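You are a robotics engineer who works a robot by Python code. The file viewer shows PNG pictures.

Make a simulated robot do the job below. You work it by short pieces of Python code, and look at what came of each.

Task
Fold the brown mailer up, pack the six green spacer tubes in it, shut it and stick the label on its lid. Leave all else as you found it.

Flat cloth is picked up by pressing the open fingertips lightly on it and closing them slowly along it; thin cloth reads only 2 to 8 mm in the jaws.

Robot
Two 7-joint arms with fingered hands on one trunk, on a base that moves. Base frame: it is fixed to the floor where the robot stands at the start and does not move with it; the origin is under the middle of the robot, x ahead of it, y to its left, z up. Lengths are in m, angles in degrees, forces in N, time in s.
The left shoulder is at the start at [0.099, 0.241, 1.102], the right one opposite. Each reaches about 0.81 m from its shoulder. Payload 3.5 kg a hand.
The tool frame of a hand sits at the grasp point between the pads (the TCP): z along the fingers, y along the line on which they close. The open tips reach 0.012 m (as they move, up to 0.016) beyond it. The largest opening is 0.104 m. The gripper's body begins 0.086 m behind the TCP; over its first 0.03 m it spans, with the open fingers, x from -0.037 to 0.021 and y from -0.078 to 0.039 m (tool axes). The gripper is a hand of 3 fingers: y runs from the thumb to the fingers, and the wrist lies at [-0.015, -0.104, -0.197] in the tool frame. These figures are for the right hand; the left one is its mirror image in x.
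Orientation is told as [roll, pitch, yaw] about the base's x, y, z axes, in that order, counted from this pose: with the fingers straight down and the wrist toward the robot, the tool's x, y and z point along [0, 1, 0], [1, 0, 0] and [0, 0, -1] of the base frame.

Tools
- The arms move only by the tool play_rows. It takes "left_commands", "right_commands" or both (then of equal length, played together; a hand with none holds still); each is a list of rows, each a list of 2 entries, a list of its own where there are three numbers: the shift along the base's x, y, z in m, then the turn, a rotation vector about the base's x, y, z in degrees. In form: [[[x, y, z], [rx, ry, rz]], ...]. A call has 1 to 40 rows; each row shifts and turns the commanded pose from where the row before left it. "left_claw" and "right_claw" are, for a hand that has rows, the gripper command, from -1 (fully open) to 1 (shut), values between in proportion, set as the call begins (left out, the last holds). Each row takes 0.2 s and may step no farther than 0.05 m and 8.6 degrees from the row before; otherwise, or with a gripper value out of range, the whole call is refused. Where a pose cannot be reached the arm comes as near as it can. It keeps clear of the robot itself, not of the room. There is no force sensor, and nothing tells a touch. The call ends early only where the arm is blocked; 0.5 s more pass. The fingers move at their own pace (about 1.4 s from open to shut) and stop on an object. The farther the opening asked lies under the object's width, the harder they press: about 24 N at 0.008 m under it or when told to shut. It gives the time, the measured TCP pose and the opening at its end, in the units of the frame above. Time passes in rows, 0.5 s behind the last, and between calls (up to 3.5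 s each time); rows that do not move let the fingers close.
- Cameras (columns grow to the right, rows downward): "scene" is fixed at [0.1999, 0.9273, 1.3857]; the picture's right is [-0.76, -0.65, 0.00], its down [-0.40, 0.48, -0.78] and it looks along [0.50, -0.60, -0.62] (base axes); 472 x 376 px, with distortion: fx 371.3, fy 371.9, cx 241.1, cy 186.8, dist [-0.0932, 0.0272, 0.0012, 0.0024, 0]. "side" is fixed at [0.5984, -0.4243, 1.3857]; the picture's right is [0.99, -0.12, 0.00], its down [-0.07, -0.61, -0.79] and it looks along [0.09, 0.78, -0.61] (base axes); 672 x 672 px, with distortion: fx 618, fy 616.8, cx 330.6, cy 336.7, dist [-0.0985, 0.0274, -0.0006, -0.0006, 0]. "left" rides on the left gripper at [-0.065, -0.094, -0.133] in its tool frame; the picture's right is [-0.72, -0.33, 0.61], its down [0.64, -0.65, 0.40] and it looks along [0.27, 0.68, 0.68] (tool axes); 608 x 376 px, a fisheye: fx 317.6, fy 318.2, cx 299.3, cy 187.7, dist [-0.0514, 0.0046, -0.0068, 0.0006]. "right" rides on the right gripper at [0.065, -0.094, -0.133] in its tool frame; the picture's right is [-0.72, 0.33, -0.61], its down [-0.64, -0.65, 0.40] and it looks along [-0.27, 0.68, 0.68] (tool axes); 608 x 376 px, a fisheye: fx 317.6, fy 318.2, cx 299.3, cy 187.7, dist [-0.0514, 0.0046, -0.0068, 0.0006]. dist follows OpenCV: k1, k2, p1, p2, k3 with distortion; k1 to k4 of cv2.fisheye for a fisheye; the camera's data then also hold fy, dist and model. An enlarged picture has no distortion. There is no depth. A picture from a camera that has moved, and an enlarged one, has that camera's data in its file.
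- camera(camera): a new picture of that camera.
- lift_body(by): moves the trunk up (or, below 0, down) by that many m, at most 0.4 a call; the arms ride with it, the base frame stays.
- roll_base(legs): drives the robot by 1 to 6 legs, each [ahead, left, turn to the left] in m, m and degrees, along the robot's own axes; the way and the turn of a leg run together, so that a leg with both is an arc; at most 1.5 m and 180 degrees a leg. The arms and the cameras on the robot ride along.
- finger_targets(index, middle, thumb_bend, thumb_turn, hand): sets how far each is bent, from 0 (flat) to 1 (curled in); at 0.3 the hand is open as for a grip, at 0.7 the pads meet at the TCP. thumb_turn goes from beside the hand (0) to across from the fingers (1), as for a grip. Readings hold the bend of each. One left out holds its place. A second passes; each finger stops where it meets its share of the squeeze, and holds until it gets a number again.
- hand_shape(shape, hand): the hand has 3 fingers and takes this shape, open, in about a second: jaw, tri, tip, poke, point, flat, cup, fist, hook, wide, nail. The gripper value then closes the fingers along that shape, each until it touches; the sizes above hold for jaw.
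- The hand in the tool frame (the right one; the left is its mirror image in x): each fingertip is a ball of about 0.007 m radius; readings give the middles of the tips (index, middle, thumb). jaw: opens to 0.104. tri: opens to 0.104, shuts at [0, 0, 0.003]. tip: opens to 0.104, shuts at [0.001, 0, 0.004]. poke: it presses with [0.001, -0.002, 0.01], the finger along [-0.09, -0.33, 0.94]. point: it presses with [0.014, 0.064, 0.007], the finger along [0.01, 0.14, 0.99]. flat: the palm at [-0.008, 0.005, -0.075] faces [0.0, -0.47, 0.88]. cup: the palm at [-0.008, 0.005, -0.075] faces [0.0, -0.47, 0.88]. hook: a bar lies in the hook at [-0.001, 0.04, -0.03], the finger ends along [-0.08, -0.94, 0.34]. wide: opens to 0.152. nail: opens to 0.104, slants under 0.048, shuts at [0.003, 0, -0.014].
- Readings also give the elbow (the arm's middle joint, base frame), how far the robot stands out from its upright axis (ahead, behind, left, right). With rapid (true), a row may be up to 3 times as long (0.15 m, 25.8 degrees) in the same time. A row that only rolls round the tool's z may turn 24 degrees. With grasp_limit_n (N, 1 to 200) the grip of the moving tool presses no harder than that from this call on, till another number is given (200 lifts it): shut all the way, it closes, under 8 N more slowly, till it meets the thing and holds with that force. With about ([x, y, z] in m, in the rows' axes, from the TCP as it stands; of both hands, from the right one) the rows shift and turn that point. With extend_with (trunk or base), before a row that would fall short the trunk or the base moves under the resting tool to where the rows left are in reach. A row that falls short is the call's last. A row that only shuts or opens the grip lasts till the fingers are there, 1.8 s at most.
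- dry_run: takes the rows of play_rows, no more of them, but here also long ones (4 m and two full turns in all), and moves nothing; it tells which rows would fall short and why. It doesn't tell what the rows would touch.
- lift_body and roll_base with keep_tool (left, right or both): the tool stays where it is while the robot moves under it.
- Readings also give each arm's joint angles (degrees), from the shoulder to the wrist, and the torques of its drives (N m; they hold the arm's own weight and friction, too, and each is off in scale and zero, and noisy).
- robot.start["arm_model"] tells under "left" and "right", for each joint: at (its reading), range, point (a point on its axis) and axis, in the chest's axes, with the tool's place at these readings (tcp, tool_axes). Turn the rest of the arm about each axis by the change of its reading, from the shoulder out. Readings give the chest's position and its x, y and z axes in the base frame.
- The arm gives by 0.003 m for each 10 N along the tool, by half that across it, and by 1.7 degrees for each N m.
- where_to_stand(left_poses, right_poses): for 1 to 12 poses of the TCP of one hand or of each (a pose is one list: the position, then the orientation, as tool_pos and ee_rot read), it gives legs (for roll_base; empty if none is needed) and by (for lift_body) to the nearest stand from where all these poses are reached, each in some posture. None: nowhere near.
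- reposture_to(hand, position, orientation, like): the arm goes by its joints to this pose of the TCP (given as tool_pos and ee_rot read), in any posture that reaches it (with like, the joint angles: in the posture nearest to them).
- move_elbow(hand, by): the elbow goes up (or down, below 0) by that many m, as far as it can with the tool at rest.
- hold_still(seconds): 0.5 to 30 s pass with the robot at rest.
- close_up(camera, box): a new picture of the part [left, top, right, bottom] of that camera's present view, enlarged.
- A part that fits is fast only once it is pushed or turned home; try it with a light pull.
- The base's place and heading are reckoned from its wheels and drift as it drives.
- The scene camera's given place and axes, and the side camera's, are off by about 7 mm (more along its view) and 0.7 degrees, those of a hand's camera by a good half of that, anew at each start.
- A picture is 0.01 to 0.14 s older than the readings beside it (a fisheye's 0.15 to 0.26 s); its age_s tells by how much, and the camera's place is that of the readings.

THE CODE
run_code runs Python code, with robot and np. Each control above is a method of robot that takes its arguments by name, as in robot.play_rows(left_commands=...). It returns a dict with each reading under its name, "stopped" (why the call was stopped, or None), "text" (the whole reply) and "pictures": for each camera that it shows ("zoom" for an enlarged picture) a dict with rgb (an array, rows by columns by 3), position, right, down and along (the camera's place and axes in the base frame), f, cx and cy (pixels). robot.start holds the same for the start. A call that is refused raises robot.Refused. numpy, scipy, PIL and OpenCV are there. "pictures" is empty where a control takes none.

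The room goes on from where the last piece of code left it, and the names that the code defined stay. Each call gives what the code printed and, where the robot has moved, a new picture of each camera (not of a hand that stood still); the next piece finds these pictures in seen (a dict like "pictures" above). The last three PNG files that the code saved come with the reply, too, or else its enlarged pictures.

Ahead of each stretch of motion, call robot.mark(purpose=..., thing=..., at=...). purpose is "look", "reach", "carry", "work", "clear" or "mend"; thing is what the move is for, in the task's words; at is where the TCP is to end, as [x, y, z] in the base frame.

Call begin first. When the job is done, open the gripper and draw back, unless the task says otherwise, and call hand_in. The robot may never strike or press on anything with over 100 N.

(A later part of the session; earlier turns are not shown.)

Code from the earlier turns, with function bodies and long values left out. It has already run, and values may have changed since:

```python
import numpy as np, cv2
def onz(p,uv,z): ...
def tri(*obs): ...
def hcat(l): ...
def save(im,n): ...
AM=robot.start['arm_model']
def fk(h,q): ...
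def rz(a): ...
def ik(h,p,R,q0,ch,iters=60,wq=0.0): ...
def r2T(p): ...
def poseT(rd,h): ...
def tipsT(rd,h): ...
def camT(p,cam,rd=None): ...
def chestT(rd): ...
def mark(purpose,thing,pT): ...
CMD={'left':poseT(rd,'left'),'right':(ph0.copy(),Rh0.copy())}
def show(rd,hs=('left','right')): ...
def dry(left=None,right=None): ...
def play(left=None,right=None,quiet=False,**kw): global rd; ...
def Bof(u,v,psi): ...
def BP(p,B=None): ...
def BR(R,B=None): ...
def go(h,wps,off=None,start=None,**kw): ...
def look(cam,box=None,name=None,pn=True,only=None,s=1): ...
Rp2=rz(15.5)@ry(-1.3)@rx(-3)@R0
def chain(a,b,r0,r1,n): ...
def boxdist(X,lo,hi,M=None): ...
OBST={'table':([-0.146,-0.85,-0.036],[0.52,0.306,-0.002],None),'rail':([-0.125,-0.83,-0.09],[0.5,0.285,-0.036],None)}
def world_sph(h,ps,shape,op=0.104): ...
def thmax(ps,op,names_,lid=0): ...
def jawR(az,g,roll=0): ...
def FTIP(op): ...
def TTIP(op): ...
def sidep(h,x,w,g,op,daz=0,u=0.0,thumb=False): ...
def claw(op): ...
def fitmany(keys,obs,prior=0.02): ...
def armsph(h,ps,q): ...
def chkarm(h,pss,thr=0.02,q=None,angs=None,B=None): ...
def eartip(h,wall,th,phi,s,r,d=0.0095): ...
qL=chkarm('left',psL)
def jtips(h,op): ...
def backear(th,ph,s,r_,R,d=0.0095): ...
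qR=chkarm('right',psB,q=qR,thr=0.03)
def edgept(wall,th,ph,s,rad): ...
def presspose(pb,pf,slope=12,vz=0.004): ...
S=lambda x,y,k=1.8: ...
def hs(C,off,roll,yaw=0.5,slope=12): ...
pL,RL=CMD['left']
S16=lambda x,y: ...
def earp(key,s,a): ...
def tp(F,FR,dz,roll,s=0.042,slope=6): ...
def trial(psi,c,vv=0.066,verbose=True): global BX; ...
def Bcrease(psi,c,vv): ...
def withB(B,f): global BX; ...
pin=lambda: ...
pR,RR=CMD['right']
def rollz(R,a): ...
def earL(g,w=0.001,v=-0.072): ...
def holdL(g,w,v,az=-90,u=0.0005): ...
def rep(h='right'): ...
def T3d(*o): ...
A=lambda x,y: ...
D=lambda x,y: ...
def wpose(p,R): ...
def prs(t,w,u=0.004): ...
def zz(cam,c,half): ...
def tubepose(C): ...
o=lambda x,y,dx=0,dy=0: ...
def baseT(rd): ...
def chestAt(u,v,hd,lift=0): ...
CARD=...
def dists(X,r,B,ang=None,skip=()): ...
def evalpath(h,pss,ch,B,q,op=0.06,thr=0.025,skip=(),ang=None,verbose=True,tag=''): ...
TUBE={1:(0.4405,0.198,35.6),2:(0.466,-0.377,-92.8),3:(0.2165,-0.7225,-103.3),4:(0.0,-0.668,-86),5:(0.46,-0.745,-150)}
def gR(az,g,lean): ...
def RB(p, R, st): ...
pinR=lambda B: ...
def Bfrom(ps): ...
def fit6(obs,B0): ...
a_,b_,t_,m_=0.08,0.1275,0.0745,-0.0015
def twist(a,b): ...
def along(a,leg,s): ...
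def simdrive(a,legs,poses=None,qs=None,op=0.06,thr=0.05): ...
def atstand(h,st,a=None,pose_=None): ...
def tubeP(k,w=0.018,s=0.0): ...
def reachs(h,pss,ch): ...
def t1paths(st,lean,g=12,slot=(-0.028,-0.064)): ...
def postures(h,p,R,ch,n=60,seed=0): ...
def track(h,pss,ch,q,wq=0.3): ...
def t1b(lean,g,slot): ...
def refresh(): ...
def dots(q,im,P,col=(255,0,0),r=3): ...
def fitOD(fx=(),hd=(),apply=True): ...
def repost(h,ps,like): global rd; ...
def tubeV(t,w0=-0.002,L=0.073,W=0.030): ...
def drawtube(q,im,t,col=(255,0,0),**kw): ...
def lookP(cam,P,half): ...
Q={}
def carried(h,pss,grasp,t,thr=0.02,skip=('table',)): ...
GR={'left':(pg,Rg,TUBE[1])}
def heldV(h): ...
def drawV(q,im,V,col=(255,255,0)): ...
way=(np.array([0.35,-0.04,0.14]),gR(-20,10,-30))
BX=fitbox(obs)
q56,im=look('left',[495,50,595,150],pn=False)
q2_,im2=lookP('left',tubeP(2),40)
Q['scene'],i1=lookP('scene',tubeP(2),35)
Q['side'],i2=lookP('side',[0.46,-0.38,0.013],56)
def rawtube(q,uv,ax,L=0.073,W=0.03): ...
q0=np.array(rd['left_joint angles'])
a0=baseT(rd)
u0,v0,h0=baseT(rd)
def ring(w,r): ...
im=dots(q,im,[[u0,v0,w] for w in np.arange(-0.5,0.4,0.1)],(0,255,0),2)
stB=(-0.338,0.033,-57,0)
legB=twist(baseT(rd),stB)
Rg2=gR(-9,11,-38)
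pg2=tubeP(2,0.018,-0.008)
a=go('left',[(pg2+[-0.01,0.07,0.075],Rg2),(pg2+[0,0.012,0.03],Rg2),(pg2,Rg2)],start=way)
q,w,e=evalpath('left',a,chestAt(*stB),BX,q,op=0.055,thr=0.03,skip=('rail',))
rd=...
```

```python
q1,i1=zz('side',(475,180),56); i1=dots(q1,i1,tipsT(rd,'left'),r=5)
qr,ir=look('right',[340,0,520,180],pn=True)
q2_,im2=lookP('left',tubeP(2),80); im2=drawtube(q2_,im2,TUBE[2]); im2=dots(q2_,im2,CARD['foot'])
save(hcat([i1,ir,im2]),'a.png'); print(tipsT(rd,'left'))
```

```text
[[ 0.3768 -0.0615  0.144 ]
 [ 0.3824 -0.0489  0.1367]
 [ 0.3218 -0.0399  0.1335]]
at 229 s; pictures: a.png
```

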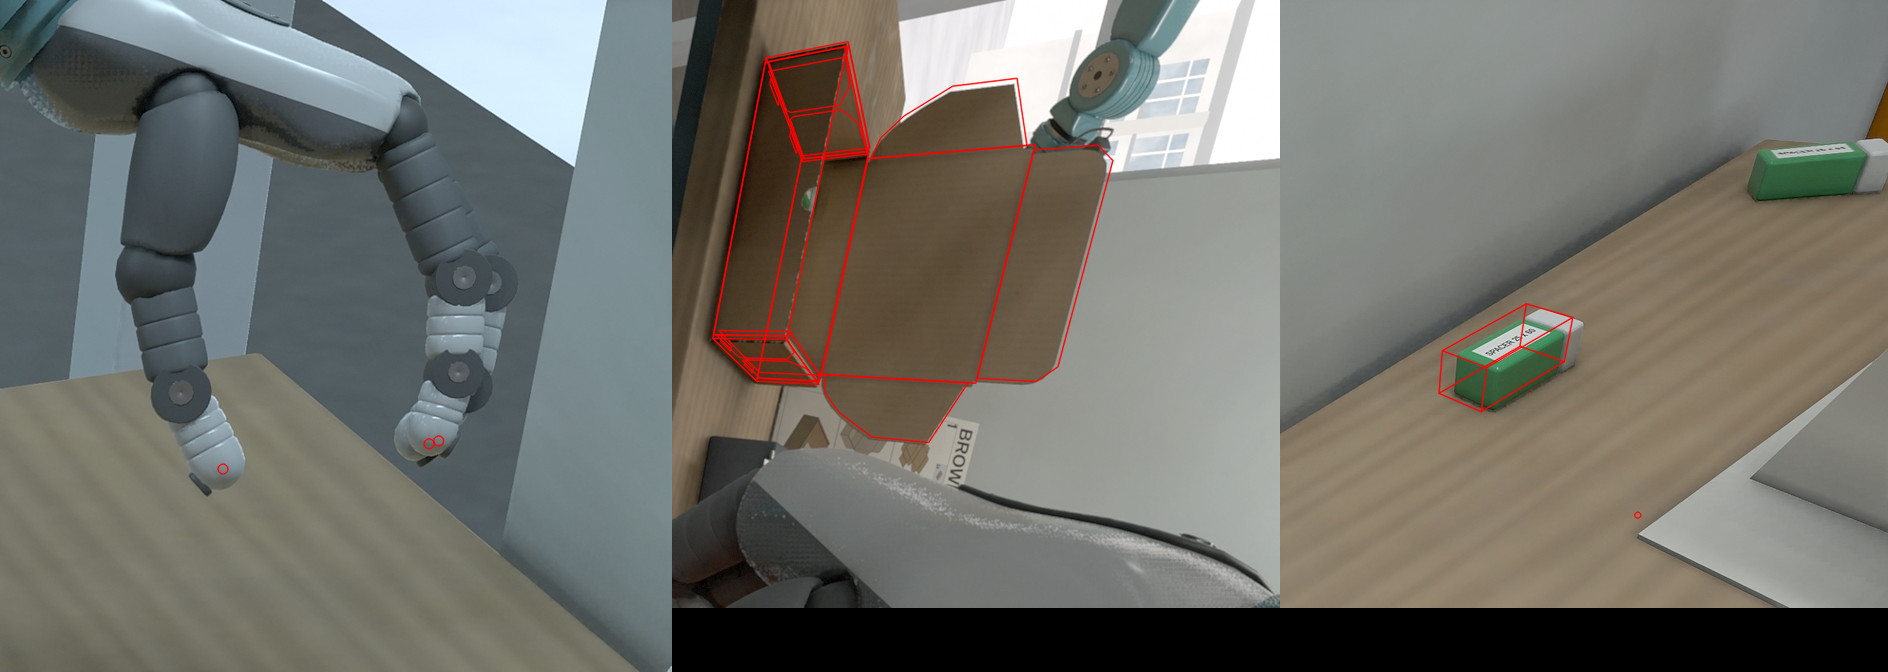

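```python
tl=tipsT(rd,'left')
fx=[(q1,(218,463),tl[2]),(q1,(430,435),tl[0]),(q1,(420,438),tl[1])]
hd=[(q2_,(1456-1280,397),(0.4848,-0.3493,-0.002)),(q2_,(1492-1280,411),(0.4586,-0.3499,-0.002)),(q2_,(1585-1280,321),(0.4527,-0.4177,0.028)),
    (qr,(714-672,341),BP((-a_,-b_,m_))),(qr,(766-672,62),BP((-a_,b_,m_))),(qr,(849-672,45),BP((-a_,b_,t_))),(qr,(788-672,343),BP((-a_,-b_,t_)))]
fitOD(fx,hd)
print(onz(camT(robot.camera(camera='left')['pictures']['left'],'left',rd),[(495,207)],0.0))
Rg2=gR(-9,11,-38); pg2=tubeP(2,0.018,-0.008)
pre2=(pg2+[-0.005,0.06,0.07],Rg2)
a=go('left',[(np.array([0.44,-0.2,0.125]),gR(-13,11,-36)),pre2]); a2=go('left',[(pg2+[0,0.012,0.03],Rg2),(pg2,Rg2)],start=pre2)
q,w,e=evalpath('left',a,chestT(rd),BX,rd['left_joint angles'],op=0.06,thr=0.04,skip=('rail',))
q,w,e=evalpath('left',a2,chestT(rd),BX,q,op=0.06,thr=0.04,skip=('rail',))
r=dry(left=a+a2)
```

```text
delta mm,deg [0.81 1.39 0.29] rms 3.81 [0.6 1.2 1.3 6.  5.2 5.1 4.8 4.3 2.9 1.7]
base [ -0.3353   0.0342 -57.2269]
[[ 0.3456 -0.2942  0.    ]]
 q [78.0, 59.0, -68.0, 72.0, 37.0, -40.0, 98.0] e 0.0 wr [ 0.344 -0.174  0.216] el [0.21 0.07 0.24] reach 0.503 {'card_face': (22, 'cam', 8), 'wall': (35, 'middle', 8)}
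 q [77.0, 42.0, -70.0, 47.0, 33.0, -29.0, 96.0] e 0.0 wr [ 0.349 -0.234  0.146] el [ 0.19 -0.01  0.21] reach 0.555 {'card_face': (28, 'cam', 0), 'wall': (30, 'middle', 1), 'dL': (18, 'upper', 2), 'table': (5, 'thumb', 2), 'card_strut': (34, 'cam', 2), 'card_back': (34, 'cam', 2)}
DRY: every row is in reach
left fingertips at the last pose, as now bent (base frame): [[1.152, 0.188, 0.826], [1.152, 0.201, 0.816], [1.093, 0.184, 0.814]]
at 229 s; pictures: scene, side
```

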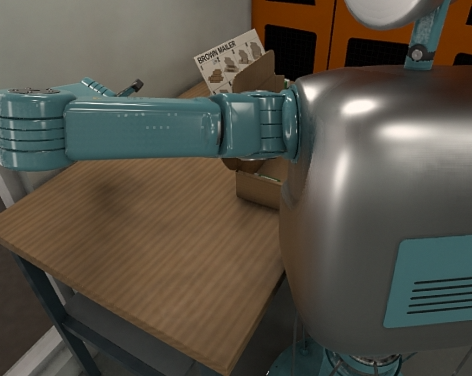

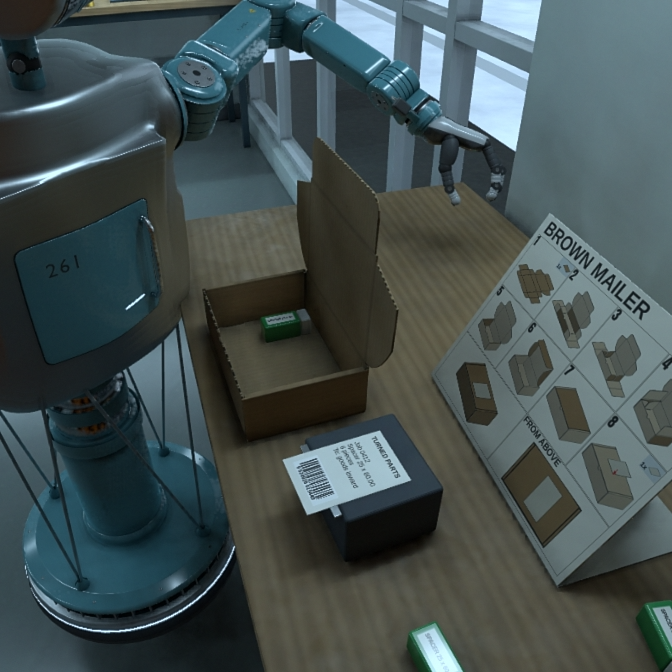

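```python
pre2=(pg2+[0.0,0.07,0.045],Rg2)
a=go('left',[(np.array([0.44,-0.2,0.1]),gR(-13,11,-37)),pre2]); a2=go('left',[(pg2+[0,0.018,0.02],Rg2),(pg2,Rg2)],start=pre2)
q,w,e=evalpath('left',a,chestT(rd),BX,rd['left_joint angles'],op=0.06,thr=0.05,skip=('rail',))
q,w,e=evalpath('left',a2,chestT(rd),BX,q,op=0.06,thr=0.04,skip=('rail',))
mark('reach','green spacer tube 2',pg2)
play(left=a,left_claw=claw(0.06)); print(r2T(rd['left_elbow']))
q2_,im2=lookP('left',tubeP(2),80); im2=drawtube(q2_,im2,TUBE[2])
qf,imf=lookP('left',[0.4,-0.75,0.01],60); imf=drawtube(qf,imf,TUBE[5])
save(hcat([im2,imf]),'a.png')
```

```text
q [78.0, 60.0, -74.0, 70.0, 35.0, -35.0, 102.0] e 0.0 wr [ 0.349 -0.164  0.191] el [0.21 0.08 0.24] reach 0.507 {'wall': (30, 'middle', 8), 'card_face': (41, 'cam', 8)}
 q [79.0, 42.0, -75.0, 47.0, 34.0, -28.0, 99.0] e 0.0 wr [ 0.349 -0.234  0.146] el [ 0.19 -0.01  0.21] reach 0.555 {'card_face': (38, 'cam', 0), 'wall': (30, 'middle', 0), 'dL': (21, 'upper', 2), 'table': (5, 'thumb', 2), 'card_strut': (34, 'cam', 2), 'card_back': (34, 'cam', 2)}
left T [ 0.4686 -0.3038  0.0645] err [ 0.2 -0.8  1.5] rot [0.  0.2 0.2] w 0.0584 q [78, 60, -74, 70, 36, -36, 101]
   tips [[0.5049, -0.3124, 0.0703], [0.5074, -0.299, 0.0597], [0.4313, -0.3046, 0.0567]] bend [0.47, 0.47, 0.48, 1.0] tq [11.21, 4.62, 6.12, 0.99, -0.46, 0.37, 0.11]
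[0.2142 0.0776 0.2416]
at 231 s; pictures: scene, left, side, a.png
```

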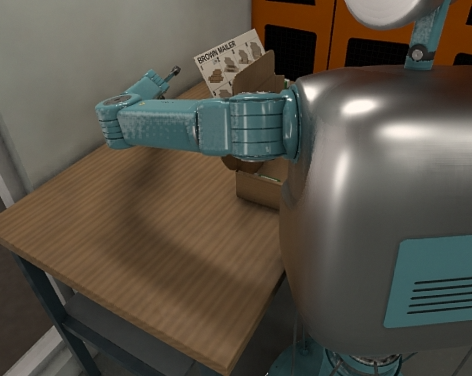

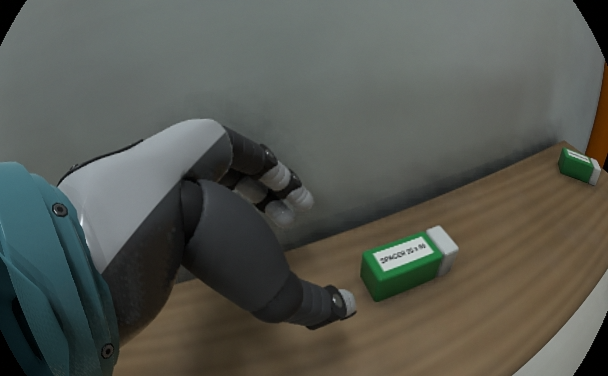

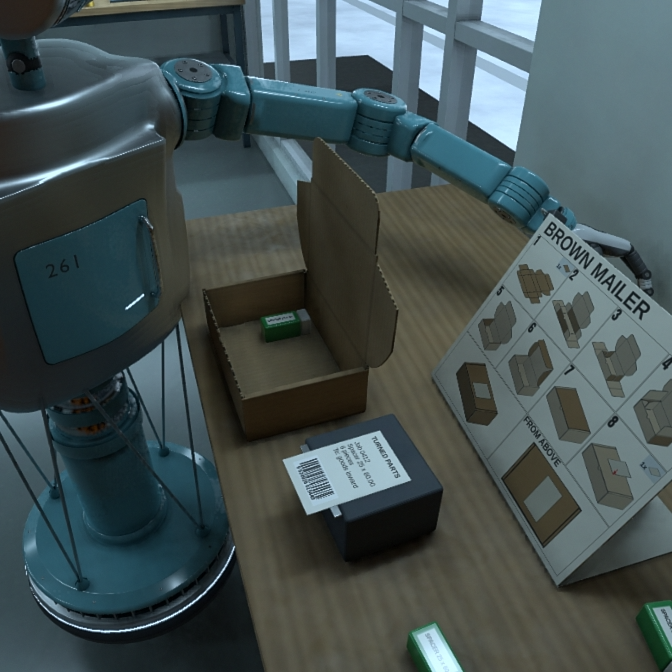

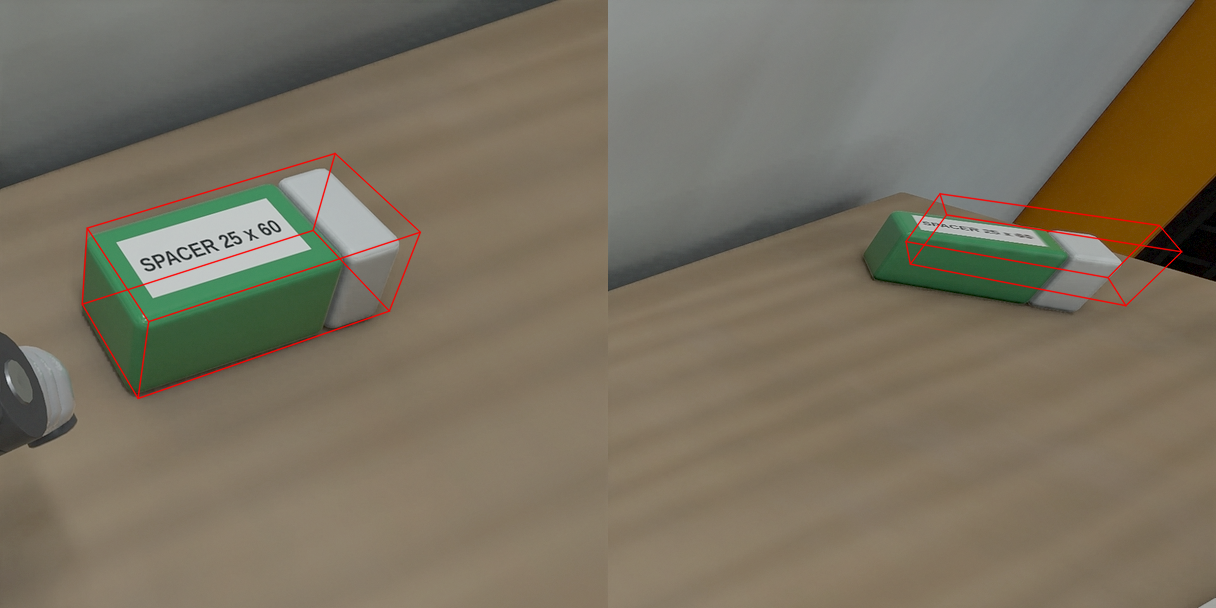

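```python
print('T5',onz(qf,[(873-608,278),(1075-608,313)],-0.002).round(3),onz(qf,[(893-608,238),(1122-608,265)],0.028).round(3))
TUBE[2]=(0.4675,-0.379,-93.2)
pg2=tubeP(2,0.0165,-0.007)
a2=go('left',[(pg2+[0,0.018,0.02],Rg2),(pg2,Rg2)])
play(left=a2,quiet=True)
play(left=[CMD['left']],left_claw=1,grasp_limit_n=16); print(r2T(rd['left_elbow']))
GR['left']=(poseT(rd,'left')[0],Rg2,TUBE[2])
q2_,im2=lookP('left',tubeP(2),100); im2=drawtube(q2_,im2,TUBE[2]); save(im2,'a.png')
```

```text
T5 [[ 0.484 -0.682 -0.002]
 [ 0.427 -0.724 -0.002]] [[ 0.481 -0.666  0.028]
 [ 0.426 -0.716  0.028]]
left T [ 0.4668 -0.3719  0.0183] err [-1.1  0.1  1.8] rot [0.  0.2 0.2] w 0.0212 q [78, 42, -73, 47, 34, -29, 98]
   tips [[0.4836, -0.3799, 0.0212], [0.4851, -0.3661, 0.0114], [0.4452, -0.3737, 0.0128]] bend [0.62, 0.62, 0.6, 1.0] tq [14.66, 2.85, 4.16, 1.11, -0.26, 0.54, -0.02]
[ 0.1928 -0.0118  0.2097]
at 234 s; pictures: scene, left, side, a.png
```

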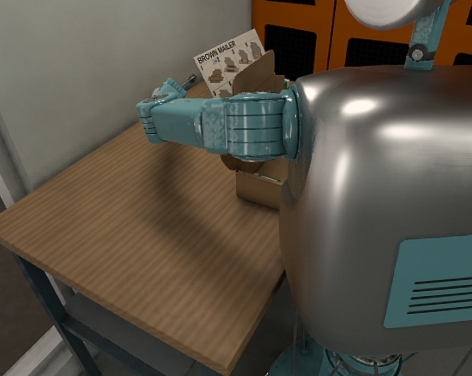

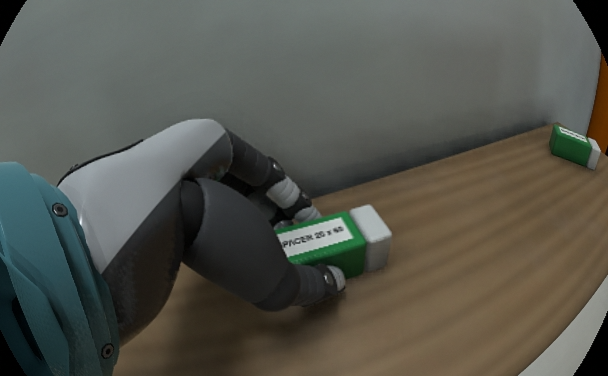

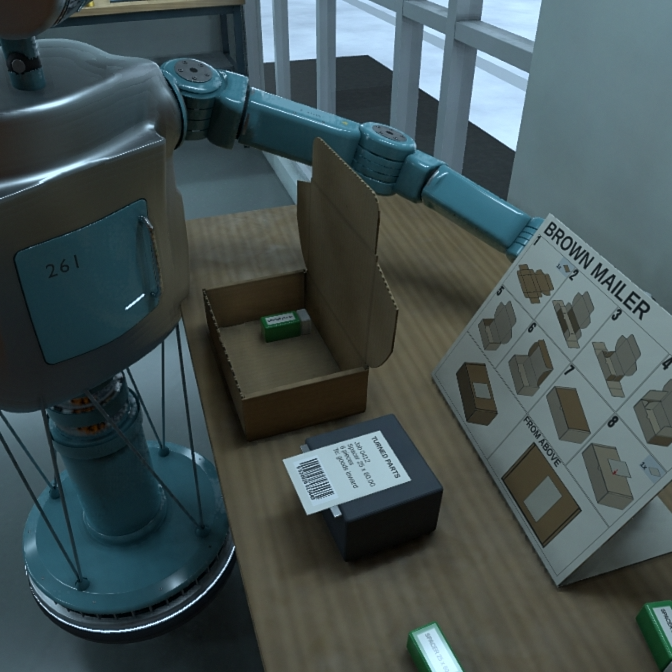

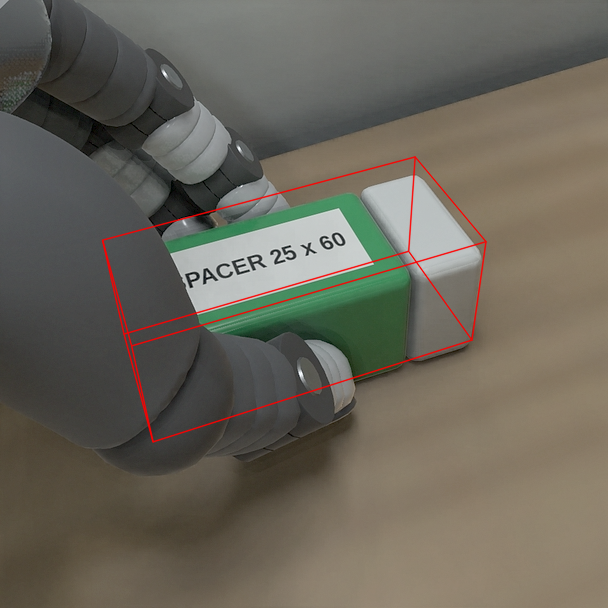

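```python
TUBE[5]=(0.465,-0.72,-143); TUBE[6]=(0.335,-0.775,-165)
def bodyd(h,ps,ch,q,op=0.03):
    q,e,pts=ik(h,ps[0],ps[1],q,ch,wq=0.3)
    X,r,N=world_sph(h,ps,'jaw',op); SA=np.array(chain(pts[5],pts[3],0.045,0.048,8))
    X=np.vstack([X,SA[:,:3]]); r=np.r_[r,SA[:,3]]; N=N+['fore']*8
    L=(X-ch[0])@ch[1]
    d=np.linalg.norm(np.maximum(np.abs(L-[-0.01,0,-0.13])-[0.10,0.14,0.21],0),axis=1)-r-0.03
    return q,e,d.min(),N[d.argmin()],L[d.argmin()]
chA_=chestAt(-0.3439,0.1665,-14.91); B_=Bof(-0.0268,-0.208,2.19); pg1=tubeP(1,0.017,-0.003); Rg1=gR(-54.4,0,24); pp1=BP([0.028,0.066,0.0215],B_)
for l_,az_ in ((12,-85),(4,-88)):
    bb=go('left',[(pg1+[-0.02,-0.01,0.045],Rg1),(np.array([0.11,0.09,0.125]),gR(-72,0,l_+4)),(BP([-0.002,0.185,0.128],B_),gR(az_,0,l_)),(pp1+[-0.016,0.004,0.095],BR(gR(-90,0,17),B_))],start=(pg1,Rg1))
    q=[84,28,-72,60,55,-49,-12]; out=[]
    for i,ps in enumerate(bb):
        q,e,d,n,L=bodyd('left',ps,chA_,q)
        if 10<=i<=15: print(l_,i+1,round(d,3),n,L.round(3),q.round(0))
qs,im1=look('scene',[230,0,410,143],pn=False); qr,im2=look('right',[150,200,400,376],pn=False)
save(hcat([im1,im2]),'a.png')
```

```text
12 11 0.077 cam [ 0.216  0.051 -0.014] [ 89.  27. -72. 132.  54. -86.  34.]
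12 12 0.046 cam [ 0.185  0.026 -0.019] [ 90.  20. -74. 133.  53. -89.  39.]
12 13 0.021 cam [ 0.16  -0.    -0.022] [ 90.  12. -76. 133.  53. -91.  43.]
12 14 0.009 cam [ 0.148 -0.026 -0.023] [ 91.   6. -77. 129.  52. -90.  43.]
12 15 0.014 cam [ 0.153 -0.053 -0.022] [ 92.   1. -78. 123.  52. -88.  41.]
12 16 0.024 cam [ 0.163 -0.086 -0.026] [ 93.  -4. -80. 115.  51. -85.  38.]
4 11 0.089 cam [0.228 0.061 0.002] [ 88.  30. -70. 129.  62. -80.  31.]
4 12 0.06 cam [ 0.199  0.037 -0.002] [ 88.  23. -71. 131.  61. -82.  36.]
4 13 0.036 cam [ 0.175  0.011 -0.006] [ 89.  16. -73. 130.  60. -84.  39.]
4 14 0.026 cam [ 0.165 -0.015 -0.006] [ 90.  10. -74. 126.  60. -83.  39.]
4 15 0.029 cam [ 0.168 -0.042 -0.007] [ 91.   5. -76. 121.  59. -81.  37.]
4 16 0.033 cam [ 0.172 -0.08  -0.017] [ 93.  -2. -79. 114.  55. -81.  36.]
at 234 s; pictures: a.png
```

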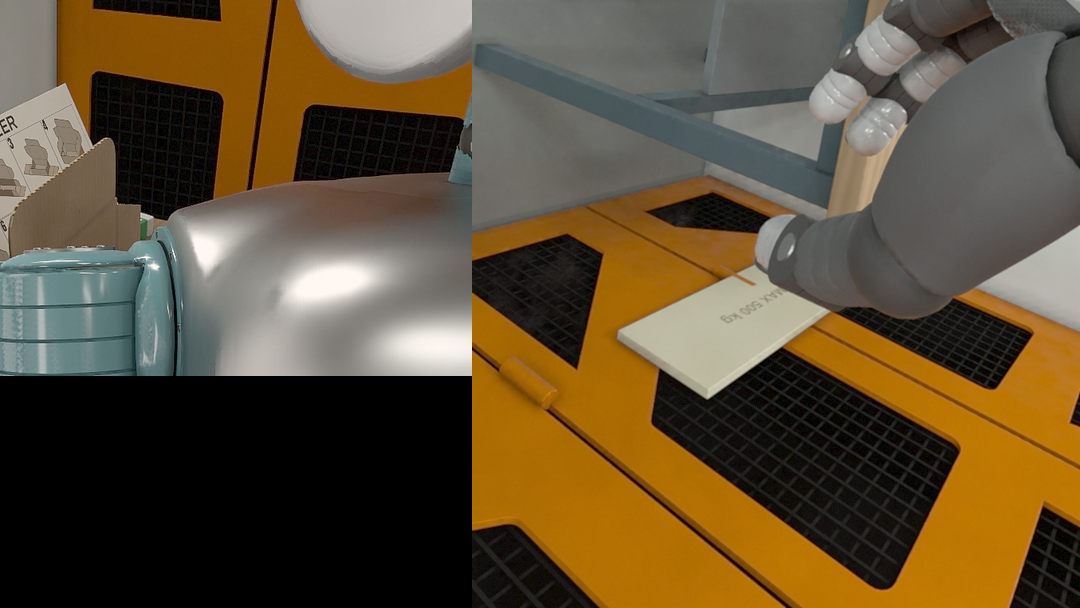

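```python
print(tri((qs,(223,94)),(qr,(1032-472,333))),tri((qs,(303,106)),(qr,(958-472,447))))
print(onz(qr,[(0,232),(116,205),(232,175)],-0.8017).round(3))
def rpick(k,az,g,lean,s=-0.003): return tubeP(k,0.017,s),gR(az,g,lean)
def rcarry(pick,slot,az,g,lean,via):
    pg,Rg=pick; Rp=BR(gR(az,g,lean)); pp=BP([slot[0],slot[1],0.02])
    return go('right',[(pg+[-0.015,0,0.05],Rg)]+via+[(pp+[-0.005,-0.015,0.095],Rp),(pp,Rp)],start=pick)
def evalall(h,ps,st,q,op=0.03,thr=0.02,skip=('rail','table','base')):
    ch=chestAt(*st); qq=q; bd=1; E_=0; elw=1; elv=1
    for p in ps:
        qq,e,d,n,L=bodyd(h,p,ch,qq); bd=min(bd,d); E_=max(E_,e)
    Q,_,P=track(h,ps,ch,q)
    _,w,_=evalpath(h,ps,ch,BX,q,op=op,thr=thr,skip=skip,verbose=False); r=reachs(h,ps,ch)
    return qq,'e %.3f body %.3f reach %.2f-%.2f elw %.2f elv %.2f q2 %d..%d q7 %d..%d %s'%(E_,bd,r.min(),r.max(),P[:,3,2].min(),P[:,3,1].min(),Q[:,1].min(),Q[:,1].max(),Q[:,6].min(),Q[:,6].max(),{k:(int(v[0]*1000),v[1]) for k,v in w.items()})
print(AM['right']['range'])
for st in [(-0.39,-0.53,22,0),(-0.40,-0.58,22,0),(-0.42,-0.55,32,0),(-0.38,-0.58,12,0),(-0.44,-0.53,40,0)]:
    print(st)
    pk=rpick(3,-13.3,8,0)
    po=[o for o in postures('right',*pk,chestAt(*st),n=30) if abs(o[0][4])<110 and 0.17<o[1][2]<0.27]
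    if not po: print('none'); continue
    q=po[len(po)//2][0]; print('  ',q.round(0))
    ps=rcarry(pk,(-0.03,-0.068),90,8,0,[(np.array([0.12,-0.6,0.125]),gR(20,8,0)),(np.array([0.02,-0.47,0.125]),gR(55,8,0))])
    print('  T3',evalall('right',ps,st,q)[1])
    pk=rpick(5,-53,8,35); q5=ik('right',*pk,q,chestAt(*st))[0]
    print('  T5',evalall('right',[pk],st,q5,op=0.06,thr=0.04)[1],q5.round(0))
```

```text
(array([ 0.1751, -0.9684,  0.1533]), [0.001, 0.001]) (array([ 0.081 , -1.1167,  0.1074]), [0.0003, 0.0003])
[[-0.069 -1.111 -0.802]
 [ 0.182 -1.115 -0.802]
 [ 0.552 -1.112 -0.802]]
[[-66.0, 170.0], [-23.0, 147.0], [-147.0, 147.0], [2.0, 144.0], [-164.0, 164.0], [-115.0, 115.0], [-172.0, 172.0]]
(-0.39, -0.53, 22, 0)
   [ 64.  78. -70. 127.  27. -79.  93.]
  T3 e 0.060 body 0.052 reach 0.20-0.37 elw 0.19 elv -0.97 q2 15..84 q7 31..91 {'sR': (-3, 'thumb'), 'iR': (-3, 'thumb'), 'oR': (5, 'thumb')}
  T5 e 0.000 body 0.256 reach 0.53-0.53 elw 0.19 elv -0.82 q2 45..45 q7 119..119 {'card_face': (20, 'fore')} [ 71.  45. -62.  63.  16. -61. 120.]
(-0.4, -0.58, 22, 0)
   [ 66.  67. -69. 123.  26. -87.  92.]
  T3 e 0.005 body 0.077 reach 0.24-0.42 elw 0.19 elv -0.98 q2 7..71 q7 26..91 {'sR': (-3, 'thumb'), 'iR': (-3, 'thumb'), 'oR': (5, 'thumb')}
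  T5 e 0.000 body 0.238 reach 0.54-0.54 elw 0.19 elv -0.82 q2 36..36 q7 118..118 {'card_face': (20, 'fore')} [ 73.  36. -59.  56.  12. -63. 119.]
(-0.42, -0.55, 32, 0)
   [ -8.  78.   5. 127.  26. -79.  87.]
  T3 e 0.104 body 0.067 reach 0.20-0.36 elw 0.22 elv -0.96 q2 72..146 q7 51..91 {'sR': (-3, 'thumb'), 'iR': (-3, 'thumb'), 'oR': (5, 'thumb')}
  T5 e 0.000 body 0.246 reach 0.53-0.53 elw 0.14 elv -0.78 q2 42..42 q7 100..100 {'card_face': (19, 'fore')} [ 51.  43. -16.  63.   1. -62. 101.]
(-0.38, -0.58, 12, 0)
   [  95.   52. -102.  118.   32.  -83.  102.]
  T3 e 0.000 body 0.059 reach 0.27-0.45 elw 0.25 elv -0.98 q2 -7..56 q7 31..100 {'sR': (-3, 'thumb'), 'iR': (-3, 'thumb'), 'oR': (5, 'thumb')}
  T5 e 0.000 body 0.210 reach 0.56-0.56 elw 0.22 elv -0.82 q2 21..21 q7 127..127 {'card_face': (20, 'fore')} [ 87.  22. -89.  44.  27. -57. 128.]
(-0.44, -0.53, 40, 0)
   [-52.  67.  50. 125.  28. -71.  81.]
  T3 e 0.105 body 0.064 reach 0.18-0.32 elw 0.21 elv -0.93 q2 59..144 q7 49..82 {'sR': (-3, 'thumb'), 'iR': (-3, 'thumb'), 'oR': (5, 'thumb')}
  T5 e 0.000 body 0.293 reach 0.53-0.53 elw 0.31 elv -0.75 q2 117..117 q7 152..152 {'card_face': (13, 'fore')} [-63. 117.  28.  62.  46. -37. 152.]
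at 234 s; pictures: none, as the robot has not moved
```

```python
OBST['gate']=(np.array([-1.5,-1.3,-0.8]),np.array([0.6,-1.09,1.2]),np.eye(4))
print({k:(v[0],v[1],v[2].shape) for k,v in OBST.items()})
stD=(-0.395,-0.585,18,0); chD=chestAt(*stD); a0=baseT(rd); legD=twist(a0,stD); print(legD)
pL=(np.array([0.33,0.0,0.15]),gR(-32,11,-30))
retL=go('left',[(pg2+[0,0.02,0.025],Rg2),(pg2+[0,0.08,0.05],Rg2),(np.array([0.43,-0.19,0.105]),gR(-15,11,-36)),pL])
qL,_,_=evalpath('left',retL,chestT(rd),BX,rd['left_joint angles'],op=0.03,thr=0.04,skip=('rail',),tag='retL')
pRD=(np.array([0.165,-0.735,0.135]),gR(-13,6,0))
pR=atstand('right',a0,stD,pRD); print(pR[0])
retR=go('right',[pR],n=len(retL)); print(len(retL),len(retR))
qR,_,_=evalpath('right',retR,chestT(rd),BX,rd['right_joint angles'],op=0.06,thr=0.04,tag='retR')
print(track('right',retR,chestT(rd),rd['right_joint angles'])[0].round(0)[::3])
simdrive(a0,[legD],poses={'left':pL,'right':pR},qs={'left':qL,'right':qR},thr=0.08)
sL=atstand('left',stD,a0,pL)
Rp2=BR(gR(-6,11,-38)); pp2=BP([0.034,0.01,0.0205])
plL=go('left',[(BP([-0.02,0.12,0.14]),gR(8,11,-36)),(pp2+[-0.012,0.02,0.085],Rp2),(pp2,Rp2)],start=sL)
print(evalall('left',plL,stD,qL,op=0.04))
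print(track('left',plL,chD,qL)[0].round(0)[::2])
carried('left',plL,GR['left'][:2],TUBE[2],0.03)
```

```text
Traceback (most recent call last):
  File "code167", line 2, in <module>
    print({k:(v[0],v[1],v[2].shape) for k,v in OBST.items()})
                        ^^^^^^^^^^
AttributeError: 'NoneType' object has no attribute 'shape'
at 234 s; pictures: none, as the robot has not moved
```

```python
print(OBST)
OBST['gate']=(np.array([-1.5,-1.3,-0.8]),np.array([0.6,-1.09,1.2]),None)
stD=(-0.395,-0.585,18,0); chD=chestAt(*stD); a0=baseT(rd); legD=twist(a0,stD); print(legD)
pL=(np.array([0.33,0.0,0.15]),gR(-32,11,-30))
retL=go('left',[(pg2+[0,0.02,0.025],Rg2),(pg2+[0,0.08,0.05],Rg2),(np.array([0.43,-0.19,0.105]),gR(-15,11,-36)),pL])
qL,_,_=evalpath('left',retL,chestT(rd),BX,rd['left_joint angles'],op=0.03,thr=0.04,skip=('rail',),tag='retL')
pRD=(np.array([0.165,-0.735,0.135]),gR(-13,6,0))
pR=atstand('right',a0,stD,pRD); print(pR[0])
retR=go('right',[pR],n=len(retL)); print(len(retL),len(retR))
qR,_,_=evalpath('right',retR,chestT(rd),BX,rd['right_joint angles'],op=0.06,thr=0.04,tag='retR')
print(track('right',retR,chestT(rd),rd['right_joint angles'])[0].round(0)[::3])
simdrive(a0,[legD],poses={'left':pL,'right':pR},qs={'left':qL,'right':qR},thr=0.08)
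sL=atstand('left',stD,a0,pL)
Rp2=BR(gR(-6,11,-38)); pp2=BP([0.034,0.01,0.0205])
plL=go('left',[(BP([-0.02,0.12,0.14]),gR(8,11,-36)),(pp2+[-0.012,0.02,0.085],Rp2),(pp2,Rp2)],start=sL)
print(evalall('left',plL,stD,qL,op=0.04))
print(track('left',plL,chD,qL)[0].round(0)[::2])
carried('left',plL,GR['left'][:2],TUBE[2],0.03)
```

```text
{'table': ([-0.146, -0.815, -0.036], [0.53, 0.306, -0.002], None), 'rail': ([-0.125, -0.83, -0.09], [0.5, 0.285, -0.036], None), 'printer': ([-0.055, -0.533, 0.0], [0.068, -0.405, 0.073], None), 'label': ([-0.083, -0.515, 0.07], [0.04, -0.428, 0.075], None), 'wall': ([0.56, -1.5, -0.8], [0.7, 0.15, 1.5], None), 'gate': (array([-1.5, -1.3, -0.8]), array([ 0.6 , -1.09,  1.2 ]), array([[1., 0., 0., 0.],
       [0., 1., 0., 0.],
       [0., 0., 1., 0.],
       [0., 0., 0., 1.]]))}
[0.16322664916645652, -0.6489071727548978, 75.22691157809723]
retL q [82.0, 126.0, -83.0, 116.0, 115.0, -22.0, 16.0] e 0.0001 wr [0.264 0.159 0.293] el [0.06 0.34 0.36] reach 0.355 {'dL': (34, 'upper', 0), 'card_strut': (38, 'cam', 0), 'card_back': (38, 'cam', 0), 'table': (22, 'middle', 0), 'wall': (38, 'middle', 2), 'card_face': (37, 'cam', 1)}
[-0.3377 -0.5455  0.135 ]
12 17
retR q [-8.0, 146.0, -11.0, 140.0, 163.0, 24.0, 27.0] e 0.1545 wr [-0.44  -0.43   0.285] el [-0.57 -0.37  0.52] reach 0.255 {}
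[[  62.  114.  -57.  101.  147.  -61. -133.]
 [  59.  119.  -58.  116.  146.  -37. -107.]
 [  38.  127.  -46.  129.  142.   -8.  -74.]
 [  10.  144.  -30.  138.  159.   20.  -52.]
 [  -4.  146.  -18.  143.  163.   33.  -22.]
 [  -7.  146.  -11.  141.  163.   28.   16.]]
left ends [-0.192  0.05   0.15 ] {}
right ends [ 0.165 -0.735  0.135] {}
max u -0.3354389678881607
(array([ 75.0111,  75.7935, -87.4207, 106.1522, 129.6533, -19.6618, -15.414 ]), "e 0.000 body 0.249 reach 0.35-0.39 elw 0.26 elv -0.11 q2 75..122 q7 -15..15 {'lid': (-8, 'middle'), 'B': (-9, 'middle'), 'F': (9, 'wrist'), 'oL': (6, 'wrist'), 'sL': (1, 'palm'), 'iL': (1, 'palm')}")
[[ 82. 122. -82. 117. 115. -24.  16.]
 [ 86. 111. -82. 115. 119. -29.   9.]
 [ 89. 100. -84. 112. 125. -33.   0.]
 [ 88.  89. -84. 112. 124. -32.   1.]
 [ 84.  81. -87. 111. 124. -27.  -4.]
 [ 75.  76. -87. 106. 130. -20. -15.]]
tube {'base': (-0.002, 10), 'B': (0.027, 10)}
at 234 s; pictures: none, as the robot has not moved
```

```python
pRD=(np.array([0.195,-0.73,0.125]),gR(-13,2,-18)); pR=atstand('right',a0,stD,pRD); print(pR[0])
pk3=rpick(3,-13.3,2,-18)
via=[(np.array([0.13,-0.6,0.125]),gR(20,2,-10)),(np.array([0.02,-0.47,0.13]),gR(55,2,-8)),(BP([-0.005,-0.12,0.125]),gR(80,2,-14))]
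ps3=go('right',[pk3],start=pRD)+rcarry(pk3,(0.032,0.012),90,2,-18,via)
for q0,el in postures('right',*pRD,chD,n=50):
    if abs(q0[4])<120 and 0.12<el[2]<0.33: print(q0.round(0),el.round(2),evalall('right',ps3,stD,q0)[1])
Rp2=BR(gR(-6,11,-38)); pp2=BP([0.026,-0.062,0.0205])
plL=go('left',[(BP([-0.025,0.09,0.14]),gR(10,11,-36)),(pp2+[-0.012,0.025,0.085],Rp2),(pp2,Rp2)],start=sL)
print(evalall('left',plL,stD,qL,op=0.04))
carried('left',plL,GR['left'][:2],TUBE[2],0.03)
```

```text
[-0.3252 -0.5732  0.125 ]
[  94.   53.  -77.  119.   47. -114.   78.] [ 0.04 -0.93  0.28] e 0.000 body 0.071 reach 0.28-0.52 elw 0.24 elv -0.93 q2 -18..53 q7 13..83 {}
[ 104.   54.  -89.  119.   52. -109.   83.] [ 0.04 -0.93  0.31] e 0.000 body 0.071 reach 0.28-0.52 elw 0.25 elv -0.93 q2 -19..53 q7 15..87 {}
(array([ 71.6321,  73.0597, -85.9542, 118.3633,  80.0436, -14.1321,  34.376 ]), "e 0.000 body 0.191 reach 0.32-0.35 elw 0.24 elv -0.11 q2 73..123 q7 10..34 {'lid': (0, 'middle'), 'B': (-1, 'middle'), 'F': (7, 'wrist')}")
tube {'oR': (0.017, 12), 'sR': (0.021, 10), 'iR': (0.008, 12), 'base': (-0.002, 12)}
at 234 s; pictures: none, as the robot has not moved
```

```python
pRD=(np.array([0.19,-0.73,0.12]),gR(-13,14,-16)); pR=atstand('right',a0,stD,pRD)
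qR=ik('right',*pRD,[88,55,-75,119,47,-100,78],chD)[0]; print(qR.round(0))
print(evalall('right',go('right',[pk3],start=pRD)+rcarry(pk3,(0.032,0.012),90,2,-18,via),stD,qR)[1])
qs_=np.array(rd['right_joint angles']); ch=chestT(rd)
for s in np.linspace(0,1,7):
    p,R,pts,ax=fk('right',qs_+(qR-qs_)*s); print((ch[0]+ch[1]@p).round(3),(ch[0]+ch[1]@pts[3]).round(2))
simdrive(a0,[legD],poses={'left':pL,'right':pR},qs={'left':qL,'right':qR},thr=0.09)
r=dry(left=retL)
if 'every row' in r['text']:
    mark('carry','green spacer tube 2',pL[0])
    play(left=retL)
```

```text
[  91.   56.  -80.  129.   34. -113.   83.]
e 0.000 body 0.071 reach 0.28-0.52 elw 0.23 elv -0.94 q2 -18..54 q7 13..83 {}
[-0.558 -0.593  0.177] [-0.76 -0.28  0.38]
[-0.542 -0.543  0.104] [-0.75 -0.32  0.34]
[-0.532 -0.514  0.066] [-0.74 -0.35  0.31]
[-0.513 -0.51   0.053] [-0.71 -0.39  0.29]
[-0.473 -0.525  0.055] [-0.67 -0.42  0.27]
[-0.411 -0.549  0.075] [-0.63 -0.45  0.27]
[-0.331 -0.57   0.122] [-0.58 -0.47  0.27]
left ends [-0.192  0.05   0.15 ] {}
right ends [ 0.19 -0.73  0.12] {'card_face': (np.float64(0.072), 'index', 10)}
max u -0.3354389678881607
DRY: every row is in reach
left fingertips at the last pose, as now bent (base frame): [[0.929, 0.518, 0.955], [0.934, 0.532, 0.946], [0.893, 0.533, 0.947]]
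left T [ 0.3299 -0.0025  0.1526] err [-0.1 -2.5  2.6] rot [-0.2 -0.2  0.3] w 0.0207 q [83, 125, -84, 117, 111, -22, 19]
   tips [[0.3421, -0.0167, 0.1549], [0.3495, -0.0036, 0.1471], [0.3093, 0.0058, 0.1461]] bend [0.62, 0.62, 0.6, 1.0] tq [-0.77, 3.87, 6.77, -0.95, 0.24, 0.76, 0.14]
at 237 s; pictures: scene, left, side
```

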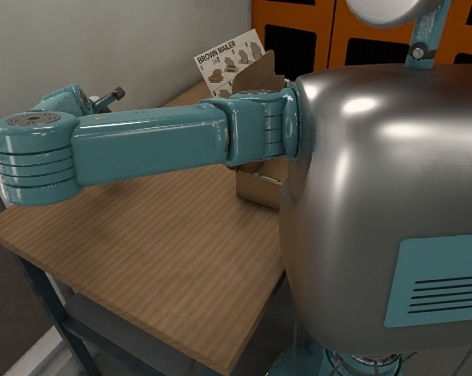

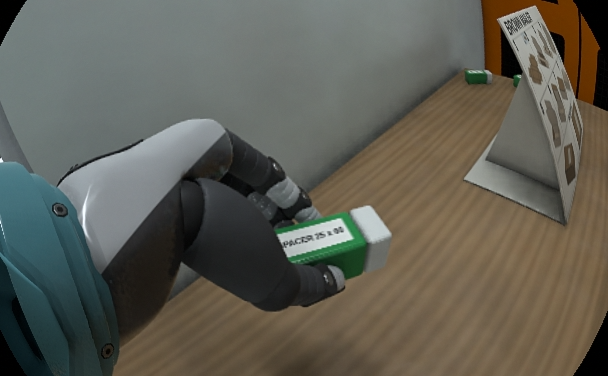

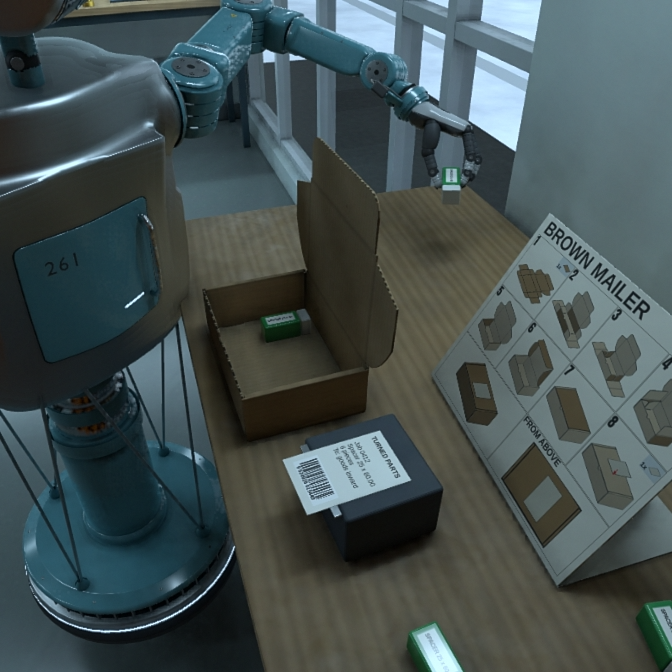

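```python
pRD=(np.array([0.195,-0.735,0.115]),gR(-11,10,-6)); pR=atstand('right',a0,stD,pRD)
qR=ik('right',*pRD,[88,55,-75,119,47,-100,78],chD)[0]; print(qR.round(0))
print(evalall('right',go('right',[pk3],start=pRD)+rcarry(pk3,(0.032,0.012),90,2,-18,via),stD,qR)[1])
mark('reach','green spacer tube 3',pR[0])
repost('right',pR,qR)
simdrive(baseT(rd),[legD],thr=0.06)
```

```text
[  88.   63.  -75.  130.   38. -101.   85.]
e 0.000 body 0.071 reach 0.28-0.52 elw 0.23 elv -0.97 q2 -18..60 q7 13..84 {}
None 241.9
right T [-0.3292 -0.5749  0.115 ] err [ 0.9 -0.4 -0. ] rot [-0.3 -0.   0.2] w 0.0358 q [84, 62, -71, 130, 37, -103, 84]
   tips [[-0.3217, -0.599, 0.1147], [-0.3373, -0.5998, 0.1166], [-0.3318, -0.5513, 0.1077]] bend [0.57, 0.57, 0.56, 1.0] tq [8.23, 3.06, 4.82, 0.43, -0.71, -0.06, -0.06]
elbow [-0.613 -0.451  0.257]
left ends [-0.19   0.049  0.152] {}
right ends [ 0.196 -0.734  0.115] {}
max u -0.3354389678881607
at 242 s; pictures: scene, right, side
```

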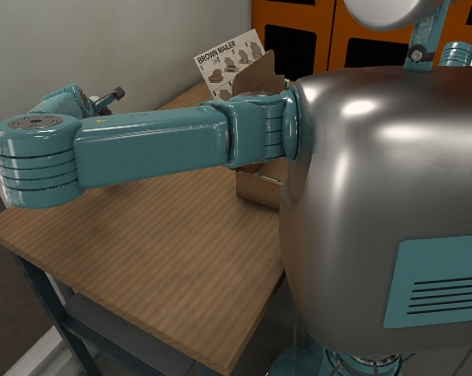

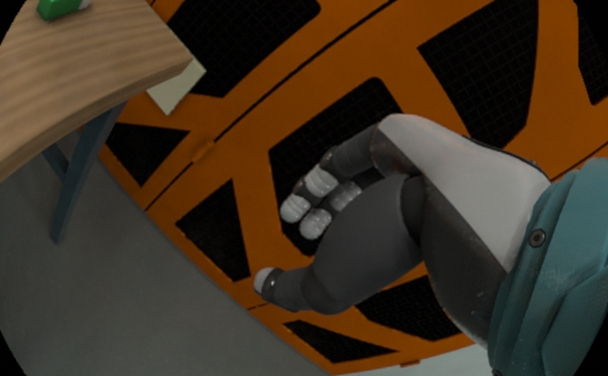

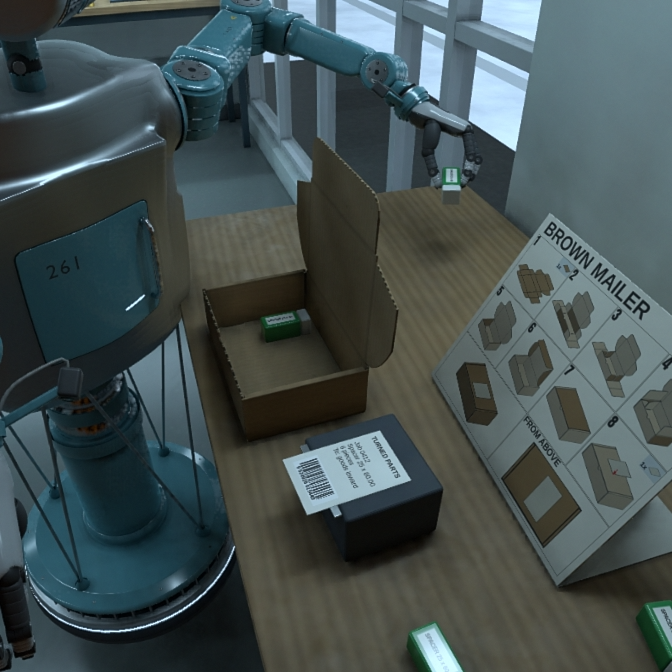

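```python
legD=twist(baseT(rd),stD)
mark('carry','green spacer tube 2',atstand('left',stD)[0])
rd=robot.roll_base(legs=[[round(x,4) for x in legD]])
print(rd['stopped'],rd['t'],baseT(rd)); refresh(); show(rd)
```

```text
None 245.8 (np.float64(-0.39106721815692513), np.float64(-0.5890536861859988), 18.173088421902754)
left T [-0.1944  0.0489  0.1546] err [0. 0. 0.] rot [0. 0. 0.] w 0.0202 q [84, 126, -83, 117, 112, -24, 19]
   tips [[-0.1775, 0.0572, 0.1568], [-0.1884, 0.0676, 0.149], [-0.2065, 0.0307, 0.149]] bend [0.62, 0.62, 0.6, 1.0] tq [0.07, 3.19, 6.22, -0.74, 0.13, 0.78, 0.0]
right T [ 0.1975 -0.7323  0.1149] err [0. 0. 0.] rot [0. 0. 0.] w 0.0358 q [84, 62, -71, 130, 37, -103, 84]
   tips [[0.2227, -0.731, 0.1145], [0.2197, -0.7463, 0.1164], [0.174, -0.7291, 0.1076]] bend [0.57, 0.57, 0.56, 1.0] tq [7.59, 3.11, 4.74, 0.43, -0.82, -0.02, -0.02]
at 246 s; pictures: scene, right, left, side
```

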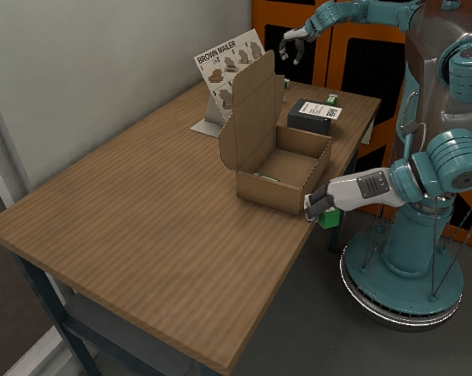

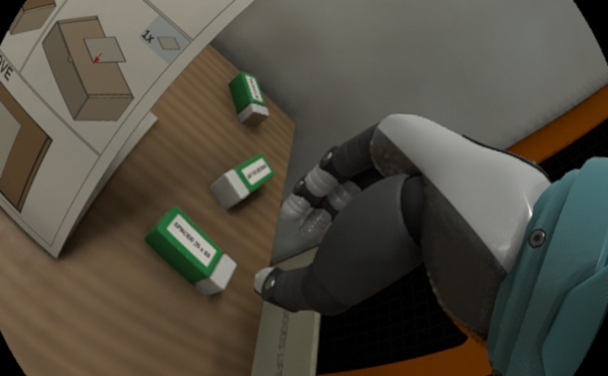

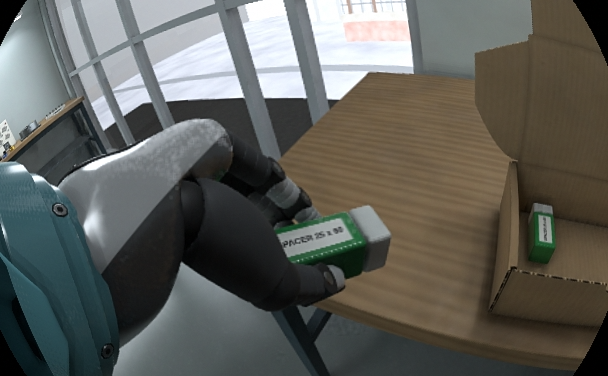

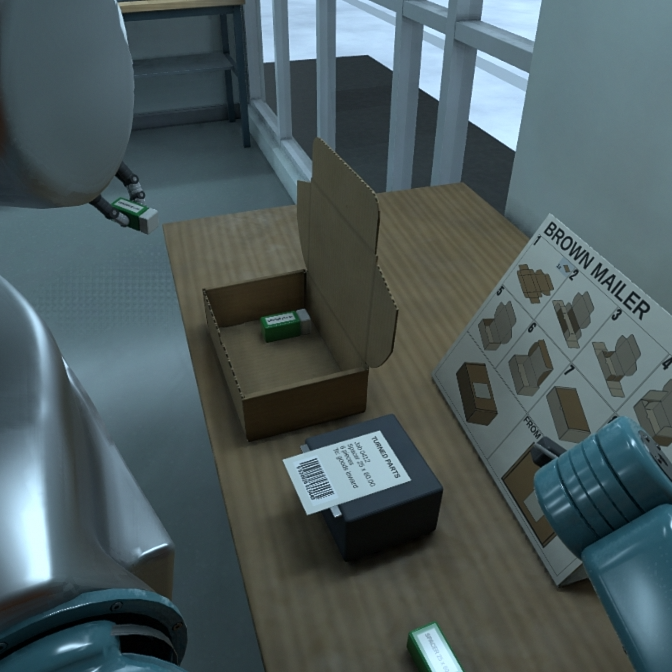

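```python
tl,tr=tipsT(rd,'left'),tipsT(rd,'right')
q1,i1=zz('side',(128,205),56); i1=dots(q1,i1,tl,r=5)
q2,i2=zz('scene',(316,212),40); i2=dots(q2,i2,tl,r=5)
q3,i3=zz('scene',(292,50),40); i3=dots(q3,i3,tr,r=5)
save(hcat([i1,i2,i3]),'a.png')
ql,il=look('left',[448,130,608,330]); 
qr,ir=look('right',[40,50,310,320],pn=False)
for k in (3,5,6): ir=drawtube(qr,ir,TUBE[k])
ir=dots(qr,ir,CARD['foot'])
save(hcat([il,ir]),'b.png')
```

```text
at 246 s; pictures: a.png, b.png
```

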